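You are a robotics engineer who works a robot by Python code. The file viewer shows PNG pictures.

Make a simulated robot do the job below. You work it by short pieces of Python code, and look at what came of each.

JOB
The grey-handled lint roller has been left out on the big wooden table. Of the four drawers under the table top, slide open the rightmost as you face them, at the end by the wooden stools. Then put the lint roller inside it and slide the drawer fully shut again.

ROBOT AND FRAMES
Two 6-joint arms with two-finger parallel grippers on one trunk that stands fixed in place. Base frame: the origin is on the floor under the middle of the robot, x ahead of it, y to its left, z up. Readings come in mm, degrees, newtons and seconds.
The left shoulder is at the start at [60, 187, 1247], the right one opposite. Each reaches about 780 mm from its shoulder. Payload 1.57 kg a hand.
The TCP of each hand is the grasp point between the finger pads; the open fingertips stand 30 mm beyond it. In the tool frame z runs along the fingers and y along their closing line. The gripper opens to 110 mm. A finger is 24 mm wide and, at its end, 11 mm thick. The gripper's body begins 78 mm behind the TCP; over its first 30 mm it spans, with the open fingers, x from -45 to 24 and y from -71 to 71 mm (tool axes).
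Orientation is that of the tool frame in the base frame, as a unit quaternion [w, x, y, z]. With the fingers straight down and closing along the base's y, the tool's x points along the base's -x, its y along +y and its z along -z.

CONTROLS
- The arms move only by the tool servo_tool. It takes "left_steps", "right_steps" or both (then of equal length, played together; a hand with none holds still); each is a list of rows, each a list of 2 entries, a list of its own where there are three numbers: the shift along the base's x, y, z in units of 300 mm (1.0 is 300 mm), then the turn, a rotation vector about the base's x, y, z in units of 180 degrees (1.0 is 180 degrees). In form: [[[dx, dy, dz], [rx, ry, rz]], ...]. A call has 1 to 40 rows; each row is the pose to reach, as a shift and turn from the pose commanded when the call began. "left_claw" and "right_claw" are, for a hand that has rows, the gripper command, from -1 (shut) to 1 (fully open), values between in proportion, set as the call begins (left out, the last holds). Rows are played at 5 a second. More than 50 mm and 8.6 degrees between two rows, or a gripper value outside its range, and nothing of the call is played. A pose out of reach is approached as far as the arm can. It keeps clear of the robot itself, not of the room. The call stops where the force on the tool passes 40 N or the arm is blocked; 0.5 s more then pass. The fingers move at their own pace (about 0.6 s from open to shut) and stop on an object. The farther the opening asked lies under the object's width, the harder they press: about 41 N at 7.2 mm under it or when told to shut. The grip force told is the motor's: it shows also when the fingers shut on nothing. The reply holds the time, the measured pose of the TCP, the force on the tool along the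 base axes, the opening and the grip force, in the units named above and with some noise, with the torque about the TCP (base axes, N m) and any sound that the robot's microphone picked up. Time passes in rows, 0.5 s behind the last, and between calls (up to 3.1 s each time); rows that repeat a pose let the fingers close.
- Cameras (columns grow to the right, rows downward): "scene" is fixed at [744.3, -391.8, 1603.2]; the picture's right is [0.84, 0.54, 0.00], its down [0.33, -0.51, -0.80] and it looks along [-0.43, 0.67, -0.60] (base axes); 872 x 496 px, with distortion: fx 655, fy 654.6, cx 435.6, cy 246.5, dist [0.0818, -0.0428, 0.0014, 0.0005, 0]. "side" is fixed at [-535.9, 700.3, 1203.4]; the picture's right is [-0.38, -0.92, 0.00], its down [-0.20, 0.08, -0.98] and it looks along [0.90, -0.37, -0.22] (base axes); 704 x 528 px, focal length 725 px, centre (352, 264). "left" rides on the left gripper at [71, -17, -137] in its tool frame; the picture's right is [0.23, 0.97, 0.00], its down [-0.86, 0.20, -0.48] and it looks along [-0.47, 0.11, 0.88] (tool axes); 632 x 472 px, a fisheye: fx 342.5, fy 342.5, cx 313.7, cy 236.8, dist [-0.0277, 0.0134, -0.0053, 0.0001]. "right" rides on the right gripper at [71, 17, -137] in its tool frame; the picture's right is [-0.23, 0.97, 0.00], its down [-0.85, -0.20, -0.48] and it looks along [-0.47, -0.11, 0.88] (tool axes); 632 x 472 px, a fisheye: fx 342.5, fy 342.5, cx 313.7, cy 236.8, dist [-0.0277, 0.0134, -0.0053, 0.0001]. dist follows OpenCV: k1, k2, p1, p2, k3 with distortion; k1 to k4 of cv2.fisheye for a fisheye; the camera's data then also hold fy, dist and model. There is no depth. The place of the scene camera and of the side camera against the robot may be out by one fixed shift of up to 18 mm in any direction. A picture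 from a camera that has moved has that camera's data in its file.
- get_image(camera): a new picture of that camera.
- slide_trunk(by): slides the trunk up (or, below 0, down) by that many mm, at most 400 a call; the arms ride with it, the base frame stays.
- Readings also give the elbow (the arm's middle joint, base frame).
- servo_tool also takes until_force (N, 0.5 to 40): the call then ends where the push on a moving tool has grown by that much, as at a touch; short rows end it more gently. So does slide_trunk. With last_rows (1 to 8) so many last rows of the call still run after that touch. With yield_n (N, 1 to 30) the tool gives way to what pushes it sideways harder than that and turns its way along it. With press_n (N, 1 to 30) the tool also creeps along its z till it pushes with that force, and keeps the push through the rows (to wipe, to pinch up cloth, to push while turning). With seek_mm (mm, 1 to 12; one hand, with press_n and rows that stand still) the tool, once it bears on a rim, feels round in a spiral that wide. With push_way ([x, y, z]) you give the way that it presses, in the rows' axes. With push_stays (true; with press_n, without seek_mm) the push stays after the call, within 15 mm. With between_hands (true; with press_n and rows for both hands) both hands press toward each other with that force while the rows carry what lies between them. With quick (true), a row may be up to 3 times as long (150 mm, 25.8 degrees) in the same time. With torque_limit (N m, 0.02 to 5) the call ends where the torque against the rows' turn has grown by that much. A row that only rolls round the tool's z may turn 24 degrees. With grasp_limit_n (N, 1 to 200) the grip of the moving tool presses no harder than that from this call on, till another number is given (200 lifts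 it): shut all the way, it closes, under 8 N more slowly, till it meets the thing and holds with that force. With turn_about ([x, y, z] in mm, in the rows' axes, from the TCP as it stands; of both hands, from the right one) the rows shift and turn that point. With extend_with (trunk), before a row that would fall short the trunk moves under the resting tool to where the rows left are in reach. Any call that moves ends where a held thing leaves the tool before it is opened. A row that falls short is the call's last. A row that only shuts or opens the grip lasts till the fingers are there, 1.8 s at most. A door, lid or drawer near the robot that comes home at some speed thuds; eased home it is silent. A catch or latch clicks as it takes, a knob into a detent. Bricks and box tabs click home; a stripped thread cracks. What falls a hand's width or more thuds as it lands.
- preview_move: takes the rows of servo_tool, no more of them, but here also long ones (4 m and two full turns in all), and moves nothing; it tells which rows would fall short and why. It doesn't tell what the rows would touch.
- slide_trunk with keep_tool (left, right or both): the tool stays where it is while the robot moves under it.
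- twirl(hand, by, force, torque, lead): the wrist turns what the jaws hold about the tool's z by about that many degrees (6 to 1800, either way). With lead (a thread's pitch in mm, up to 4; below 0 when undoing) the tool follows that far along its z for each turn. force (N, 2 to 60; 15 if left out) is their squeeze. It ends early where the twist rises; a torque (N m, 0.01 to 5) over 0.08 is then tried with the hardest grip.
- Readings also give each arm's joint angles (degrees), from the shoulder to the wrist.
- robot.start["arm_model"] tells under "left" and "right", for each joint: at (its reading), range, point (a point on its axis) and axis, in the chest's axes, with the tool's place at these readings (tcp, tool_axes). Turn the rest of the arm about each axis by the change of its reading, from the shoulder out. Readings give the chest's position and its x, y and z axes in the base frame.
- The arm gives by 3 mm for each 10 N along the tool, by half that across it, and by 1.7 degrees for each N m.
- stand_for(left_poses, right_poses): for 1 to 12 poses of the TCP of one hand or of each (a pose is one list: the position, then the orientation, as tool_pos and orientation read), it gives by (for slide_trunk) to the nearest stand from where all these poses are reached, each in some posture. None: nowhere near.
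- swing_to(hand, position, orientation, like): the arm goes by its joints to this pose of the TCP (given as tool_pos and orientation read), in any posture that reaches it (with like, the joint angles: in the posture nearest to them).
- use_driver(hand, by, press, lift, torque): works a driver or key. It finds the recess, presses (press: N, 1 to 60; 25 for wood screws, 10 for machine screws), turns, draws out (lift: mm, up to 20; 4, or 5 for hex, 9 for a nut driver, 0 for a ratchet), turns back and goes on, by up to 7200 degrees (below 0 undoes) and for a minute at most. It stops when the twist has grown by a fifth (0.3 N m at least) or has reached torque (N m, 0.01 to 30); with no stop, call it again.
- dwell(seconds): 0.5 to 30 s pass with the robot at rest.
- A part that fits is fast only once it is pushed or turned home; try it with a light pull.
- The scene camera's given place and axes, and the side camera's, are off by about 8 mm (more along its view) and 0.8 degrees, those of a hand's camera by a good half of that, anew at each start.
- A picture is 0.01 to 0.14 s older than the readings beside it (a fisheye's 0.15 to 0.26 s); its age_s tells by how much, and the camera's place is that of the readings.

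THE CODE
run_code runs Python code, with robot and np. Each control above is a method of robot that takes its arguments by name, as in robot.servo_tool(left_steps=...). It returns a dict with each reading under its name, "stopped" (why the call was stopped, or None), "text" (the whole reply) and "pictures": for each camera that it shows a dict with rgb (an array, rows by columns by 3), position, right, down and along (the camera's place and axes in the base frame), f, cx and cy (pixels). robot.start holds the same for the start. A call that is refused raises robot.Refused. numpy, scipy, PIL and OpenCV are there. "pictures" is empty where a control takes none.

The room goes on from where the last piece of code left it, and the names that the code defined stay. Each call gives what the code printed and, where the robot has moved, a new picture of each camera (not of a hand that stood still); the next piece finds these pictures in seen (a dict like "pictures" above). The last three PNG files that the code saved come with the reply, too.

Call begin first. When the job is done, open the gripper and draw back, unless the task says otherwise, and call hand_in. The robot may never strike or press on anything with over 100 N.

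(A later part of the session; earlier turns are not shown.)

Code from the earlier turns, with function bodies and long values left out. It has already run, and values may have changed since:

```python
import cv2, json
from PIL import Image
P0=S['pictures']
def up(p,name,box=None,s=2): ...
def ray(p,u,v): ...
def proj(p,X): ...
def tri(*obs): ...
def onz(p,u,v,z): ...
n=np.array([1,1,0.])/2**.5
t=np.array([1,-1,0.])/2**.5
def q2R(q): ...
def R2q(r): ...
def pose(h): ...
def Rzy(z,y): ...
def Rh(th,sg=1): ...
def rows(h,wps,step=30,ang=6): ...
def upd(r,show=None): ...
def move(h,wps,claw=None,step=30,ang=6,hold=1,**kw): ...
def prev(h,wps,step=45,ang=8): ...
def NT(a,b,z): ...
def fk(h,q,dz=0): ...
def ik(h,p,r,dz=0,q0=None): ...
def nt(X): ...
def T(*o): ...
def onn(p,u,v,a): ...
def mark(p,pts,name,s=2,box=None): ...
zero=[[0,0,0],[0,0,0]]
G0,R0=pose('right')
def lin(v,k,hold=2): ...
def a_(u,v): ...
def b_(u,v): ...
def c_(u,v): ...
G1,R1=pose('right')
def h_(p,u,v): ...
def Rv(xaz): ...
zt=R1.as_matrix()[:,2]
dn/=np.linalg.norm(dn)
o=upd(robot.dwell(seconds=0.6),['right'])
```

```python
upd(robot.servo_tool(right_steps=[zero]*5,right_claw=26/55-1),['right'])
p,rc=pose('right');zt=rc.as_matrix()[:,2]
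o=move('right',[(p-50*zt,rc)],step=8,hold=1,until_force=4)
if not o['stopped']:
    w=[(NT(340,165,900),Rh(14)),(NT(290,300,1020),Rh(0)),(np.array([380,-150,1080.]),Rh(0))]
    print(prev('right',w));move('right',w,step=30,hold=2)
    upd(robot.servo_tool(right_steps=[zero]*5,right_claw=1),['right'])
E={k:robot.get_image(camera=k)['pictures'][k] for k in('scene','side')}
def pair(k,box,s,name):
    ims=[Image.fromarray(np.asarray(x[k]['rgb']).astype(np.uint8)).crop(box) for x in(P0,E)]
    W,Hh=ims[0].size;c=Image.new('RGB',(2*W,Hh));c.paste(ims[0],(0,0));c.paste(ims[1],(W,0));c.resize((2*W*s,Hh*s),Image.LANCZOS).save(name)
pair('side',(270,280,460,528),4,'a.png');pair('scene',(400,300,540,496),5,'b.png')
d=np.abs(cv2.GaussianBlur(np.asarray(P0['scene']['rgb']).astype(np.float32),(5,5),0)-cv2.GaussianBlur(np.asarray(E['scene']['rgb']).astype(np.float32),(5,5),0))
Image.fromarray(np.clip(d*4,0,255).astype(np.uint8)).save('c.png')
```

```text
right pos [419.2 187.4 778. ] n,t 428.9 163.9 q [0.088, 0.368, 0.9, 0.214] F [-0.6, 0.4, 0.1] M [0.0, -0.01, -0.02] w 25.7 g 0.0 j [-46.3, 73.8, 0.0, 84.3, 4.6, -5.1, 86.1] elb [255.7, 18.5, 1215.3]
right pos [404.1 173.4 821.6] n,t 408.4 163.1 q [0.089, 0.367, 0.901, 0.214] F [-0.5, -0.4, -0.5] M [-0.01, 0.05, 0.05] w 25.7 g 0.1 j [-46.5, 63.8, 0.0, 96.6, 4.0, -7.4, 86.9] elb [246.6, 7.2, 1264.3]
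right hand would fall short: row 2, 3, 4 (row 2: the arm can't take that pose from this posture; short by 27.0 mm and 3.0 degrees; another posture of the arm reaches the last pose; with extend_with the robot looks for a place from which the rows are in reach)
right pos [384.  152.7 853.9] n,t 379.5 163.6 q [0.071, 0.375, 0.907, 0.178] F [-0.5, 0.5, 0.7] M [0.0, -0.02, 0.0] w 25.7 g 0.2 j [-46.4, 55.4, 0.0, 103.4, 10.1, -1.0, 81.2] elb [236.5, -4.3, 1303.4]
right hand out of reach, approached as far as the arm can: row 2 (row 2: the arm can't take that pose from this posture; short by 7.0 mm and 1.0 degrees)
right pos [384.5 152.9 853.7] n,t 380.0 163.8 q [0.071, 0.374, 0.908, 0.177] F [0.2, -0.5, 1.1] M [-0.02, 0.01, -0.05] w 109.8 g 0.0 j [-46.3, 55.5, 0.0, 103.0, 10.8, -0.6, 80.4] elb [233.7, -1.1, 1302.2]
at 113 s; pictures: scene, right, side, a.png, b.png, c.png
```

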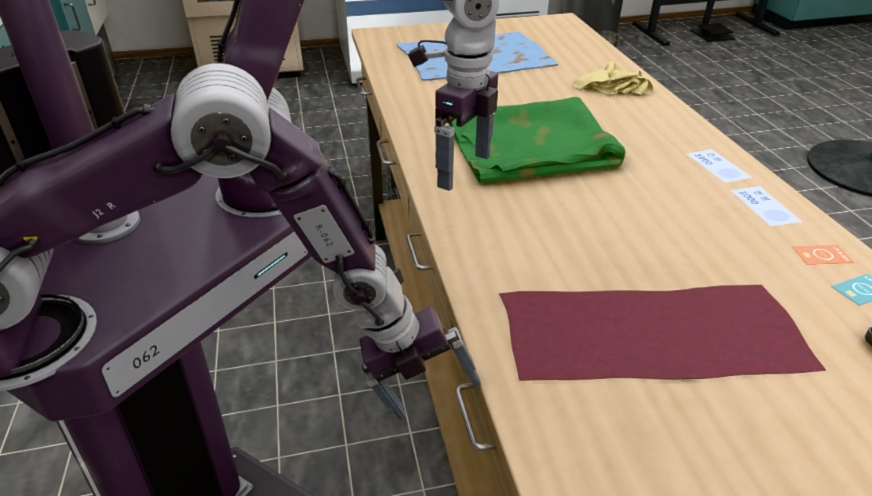

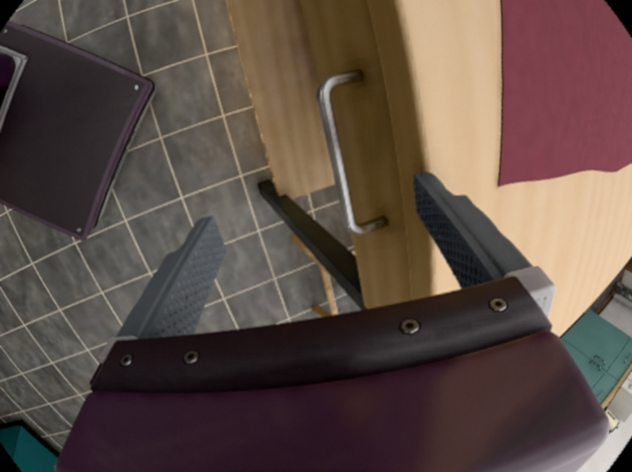

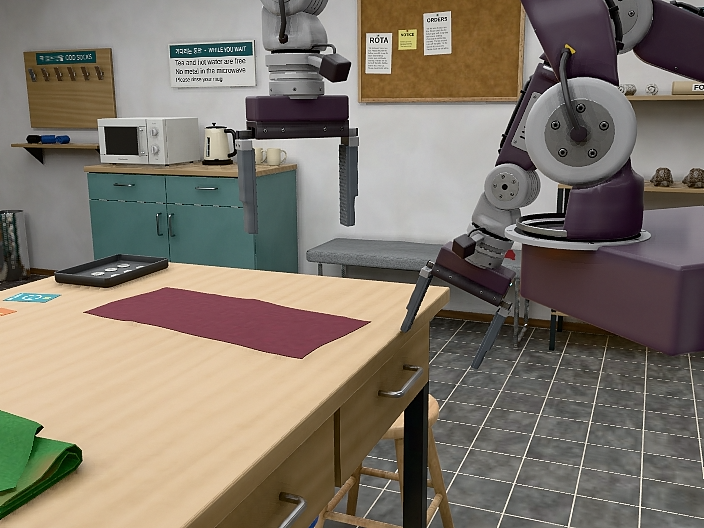

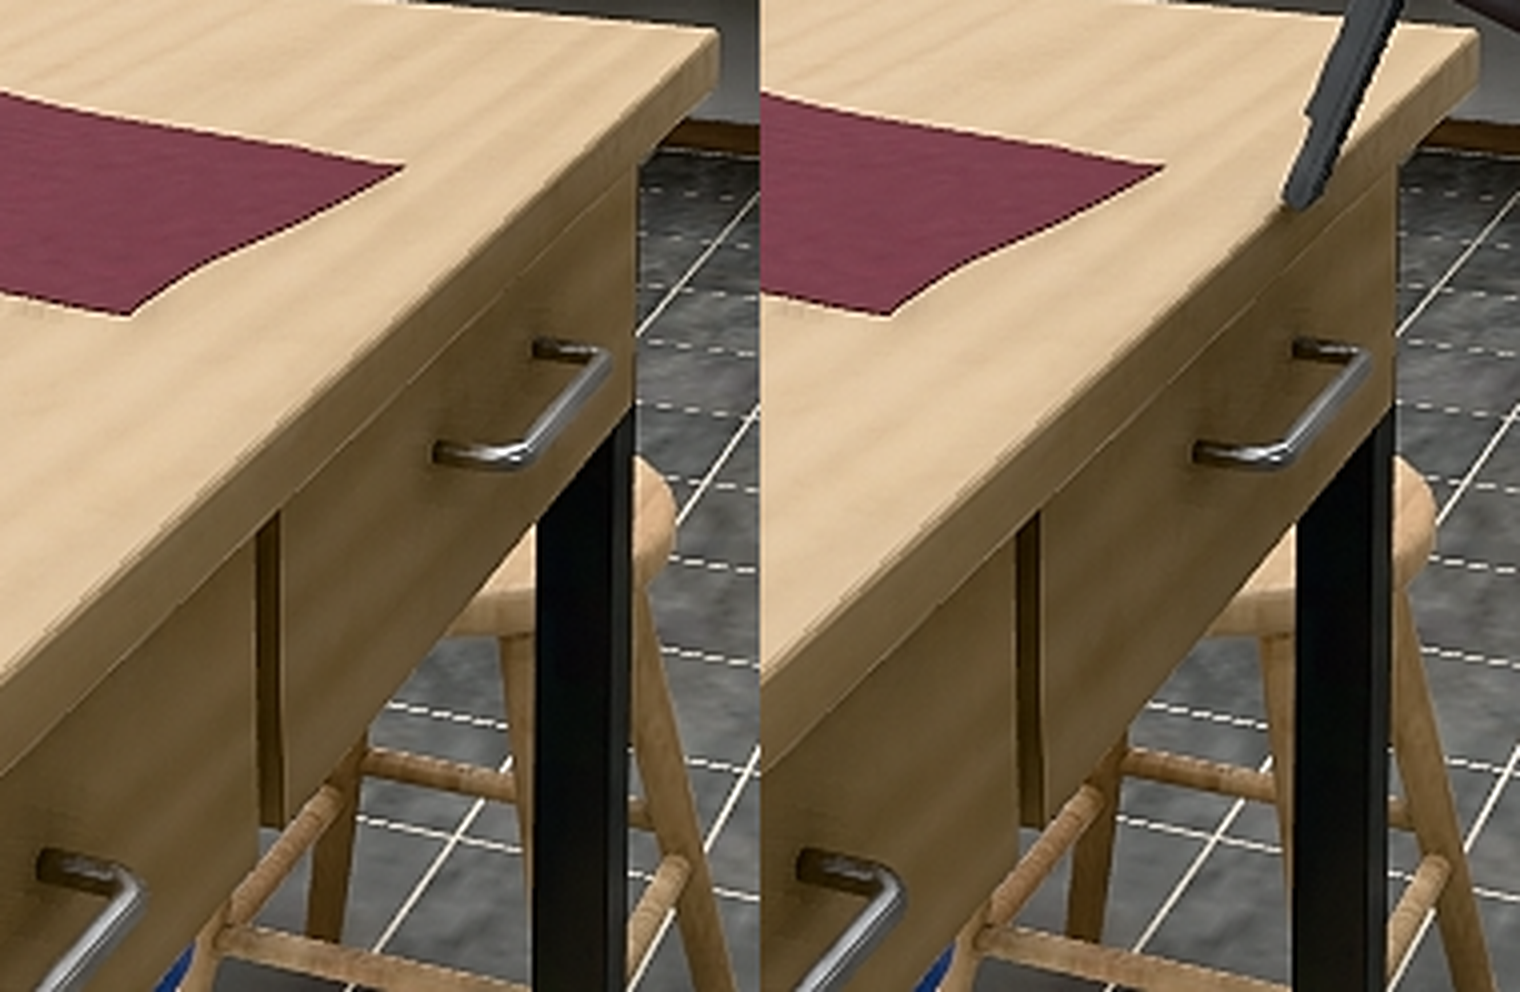

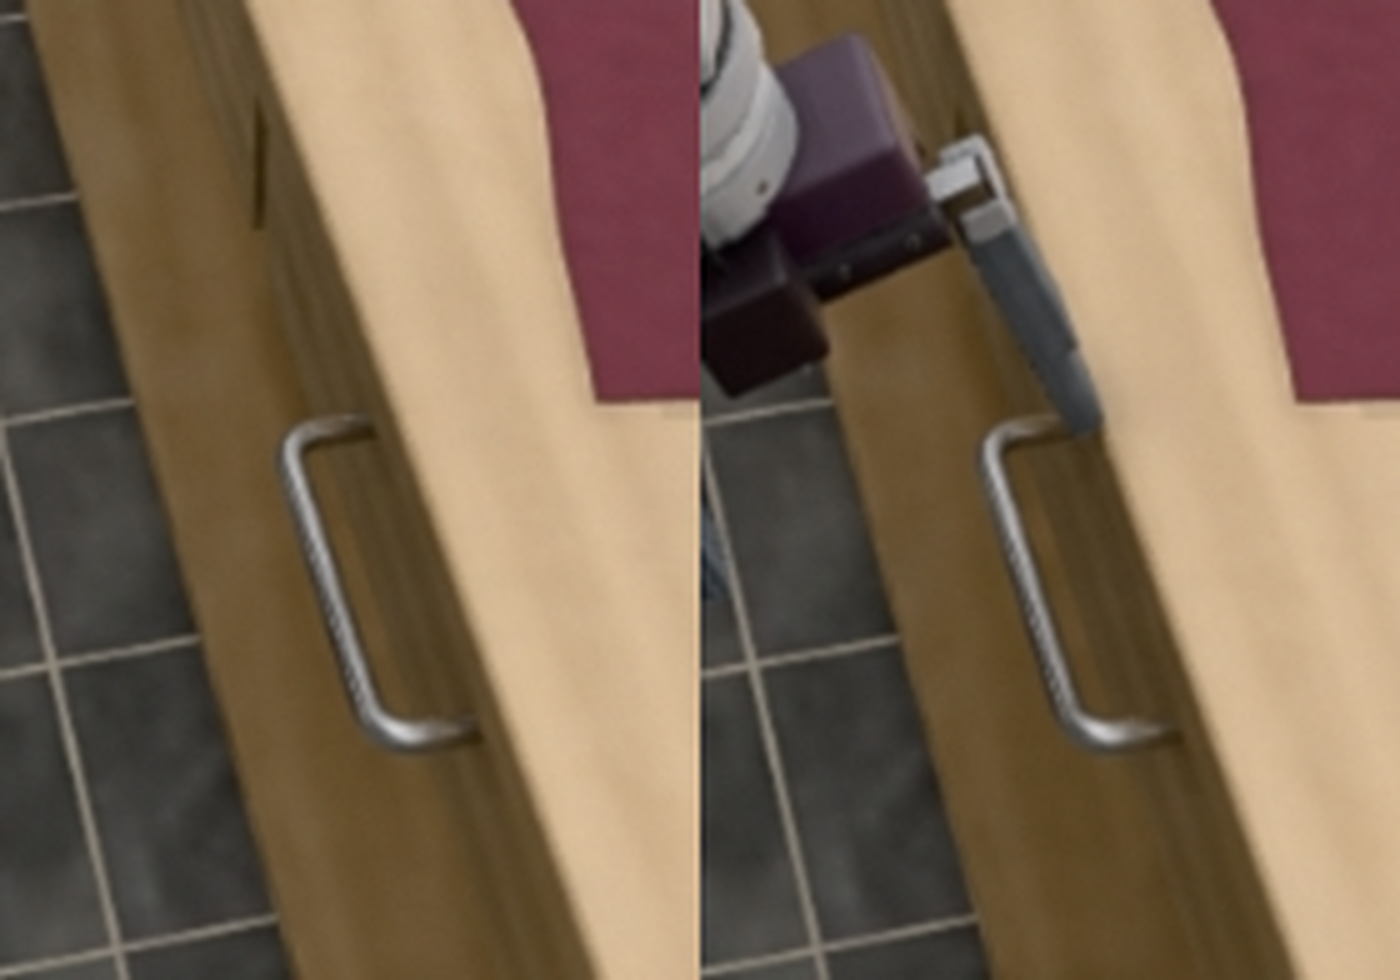

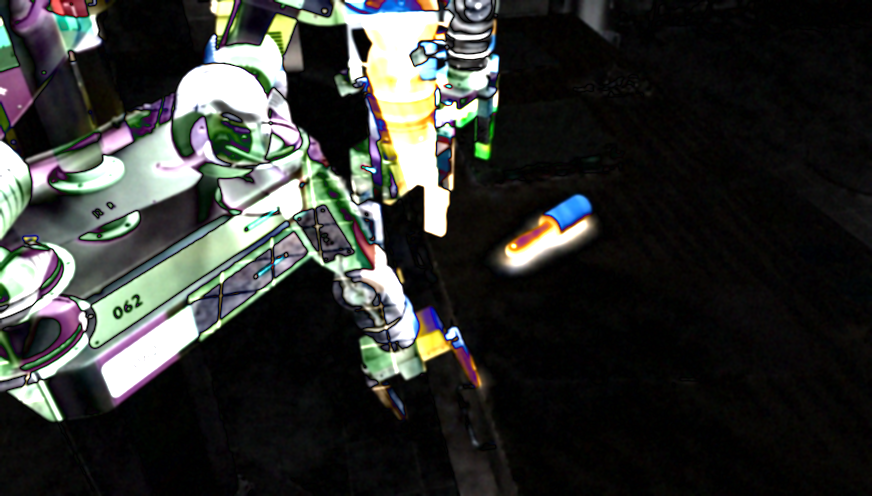

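```python
o=upd(robot.servo_tool(right_steps=[zero]*4,right_claw=-0.2),['right'])
p,rc=pose('right')
w=[(p-80*n,rc)]
txt=prev('right',w,step=15);print(txt)
if 'every row' in txt:
    move('right',w,step=15,hold=2)
    p,rc=pose('right')
    w=[(NT(240,330,880),rc)]
    txt=prev('right',w,step=20);print(txt)
    if 'every row' in txt: move('right',w,step=20,hold=2)
```

```text
right pos [383.7 152.7 854.1] n,t 379.3 163.3 q [0.072, 0.375, 0.907, 0.179] F [-0.3, -0.4, -0.8] M [0.01, -0.01, -0.03] w 43.6 g 0.1 j [-46.4, 55.4, 0.0, 103.5, 12.3, -1.2, 79.0] elb [235.7, -3.7, 1303.5]
every row is in reach
right pos [326.   92.5 854.7] n,t 295.9 165.1 q [0.072, 0.375, 0.907, 0.179] F [0.4, -0.1, -0.1] M [0.03, 0.01, 0.03] w 43.6 g 0.1 j [-46.8, 49.6, 0.0, 125.6, 1.5, -17.5, 90.2] elb [225.4, -13.8, 1328.7]
every row is in reach
right pos [404.3 -63.1 879.4] n,t 241.3 330.5 q [0.072, 0.375, 0.907, 0.179] F [-0.7, 0.3, 0.2] M [0.01, 0.0, 0.01] w 43.6 g 0.0 j [-11.8, 43.9, 0.0, 129.5, -45.8, -17.1, 103.3] elb [277.0, -142.3, 1349.3]
at 120 s; pictures: scene, right, side
```

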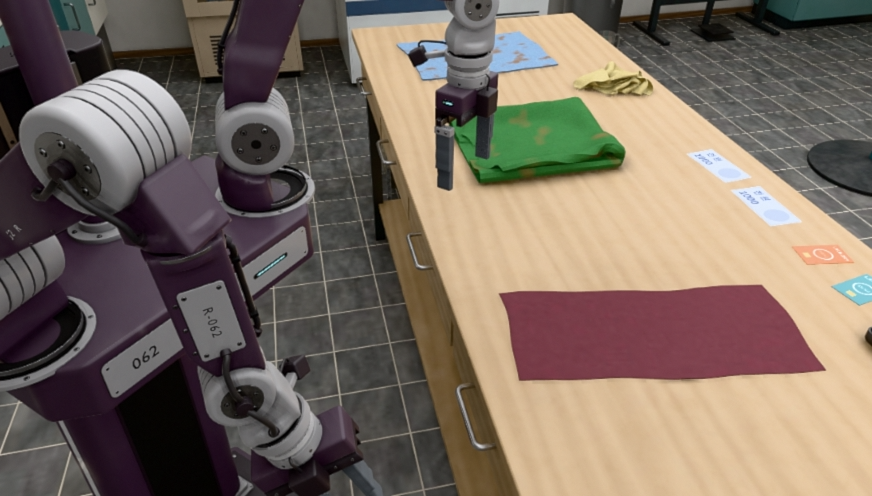

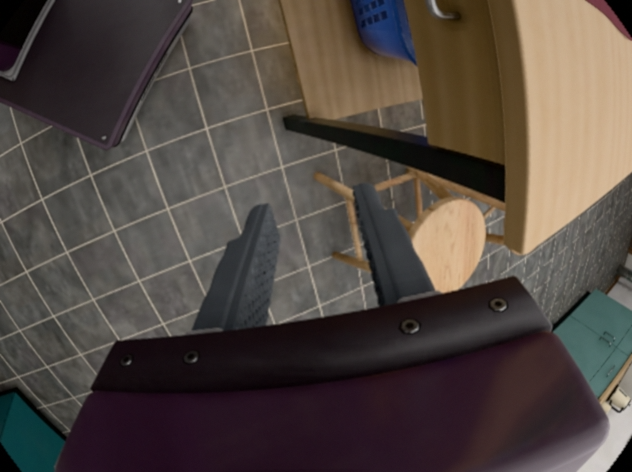

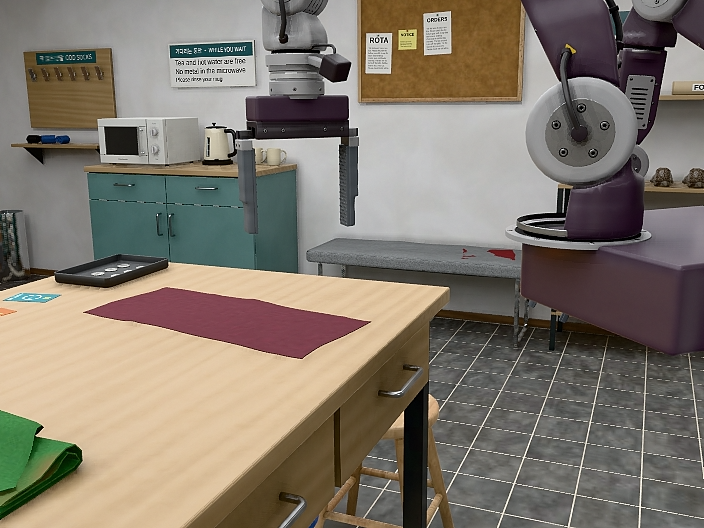

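```python
upd(robot.servo_tool(right_steps=[zero]*5,right_claw=1),['right','left'])
E={k:robot.get_image(camera=k)['pictures'][k] for k in('scene','side')}
for k,b in(('scene',(450,375,500,455)),('side',(372,358,428,402))):
    g=lambda x:cv2.cvtColor(np.asarray(x[k]['rgb']).astype(np.uint8),cv2.COLOR_RGB2GRAY)[b[1]:b[3],b[0]:b[2]].astype(np.float32)
    print(k,'handle shift px',cv2.phaseCorrelate(g(P0),g(E)))
```

```text
right pos [404.3 -62.9 879.5] n,t 241.4 330.4 q [0.071, 0.375, 0.907, 0.177] F [0.5, 0.1, -0.8] M [0.0, -0.03, 0.01] w 109.7 g 0.0 j [-11.9, 43.8, 0.0, 129.4, -46.0, -16.8, 103.6] elb [272.7, -141.3, 1351.8]
left pos [ 276.9  421.5 1080.4] n,t 493.8 -102.2 q [0.0, -0.001, 1.0, -0.001] F [-0.5, 0.6, 0.3] M [0.03, 0.02, 0.0] w 110.1 g 0.0 j [47.4, 12.0, 0.0, 112.9, 0.2, 55.2, -47.4] elb [121.1, 252.3, 1441.1]
scene handle shift px ((-0.0607545063227235, -0.007493039851709682), 1.0235412666797639)
side handle shift px ((0.038627821996954026, 0.5217949545335046), 0.9508197579560457)
at 122 s; pictures: scene, right, side
```

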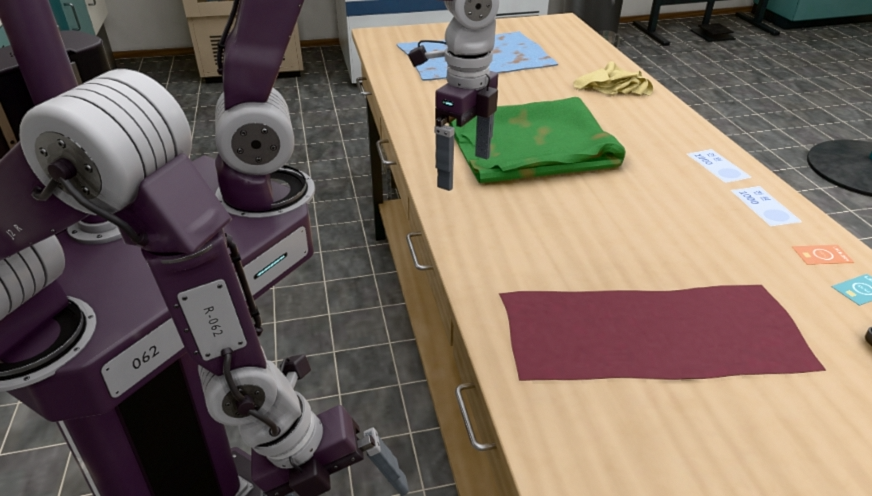

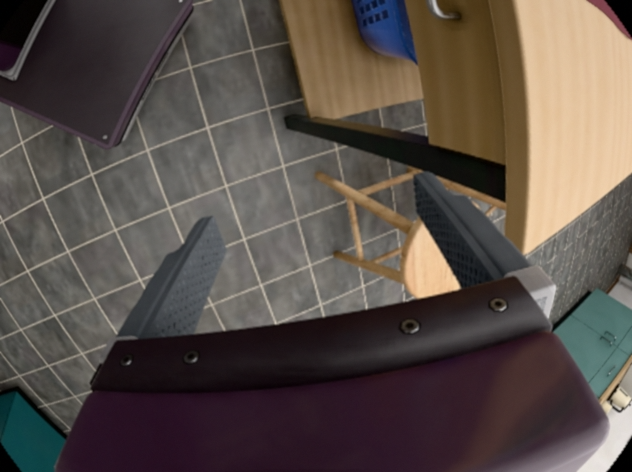

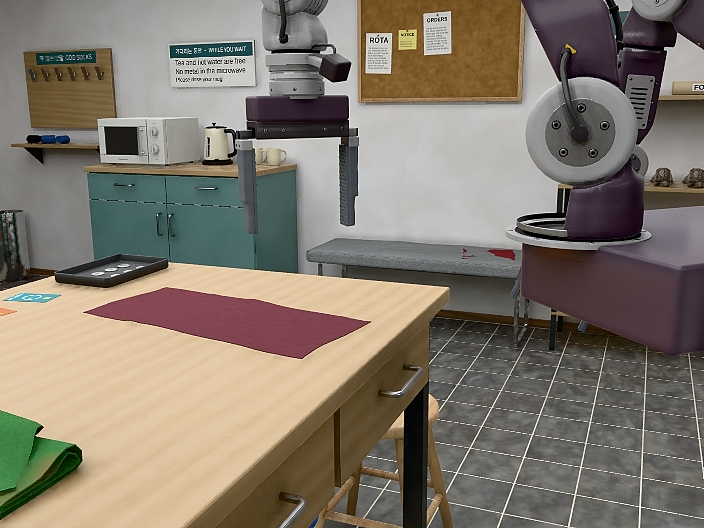

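Request:
hand_in()

```text
Handed in.
```

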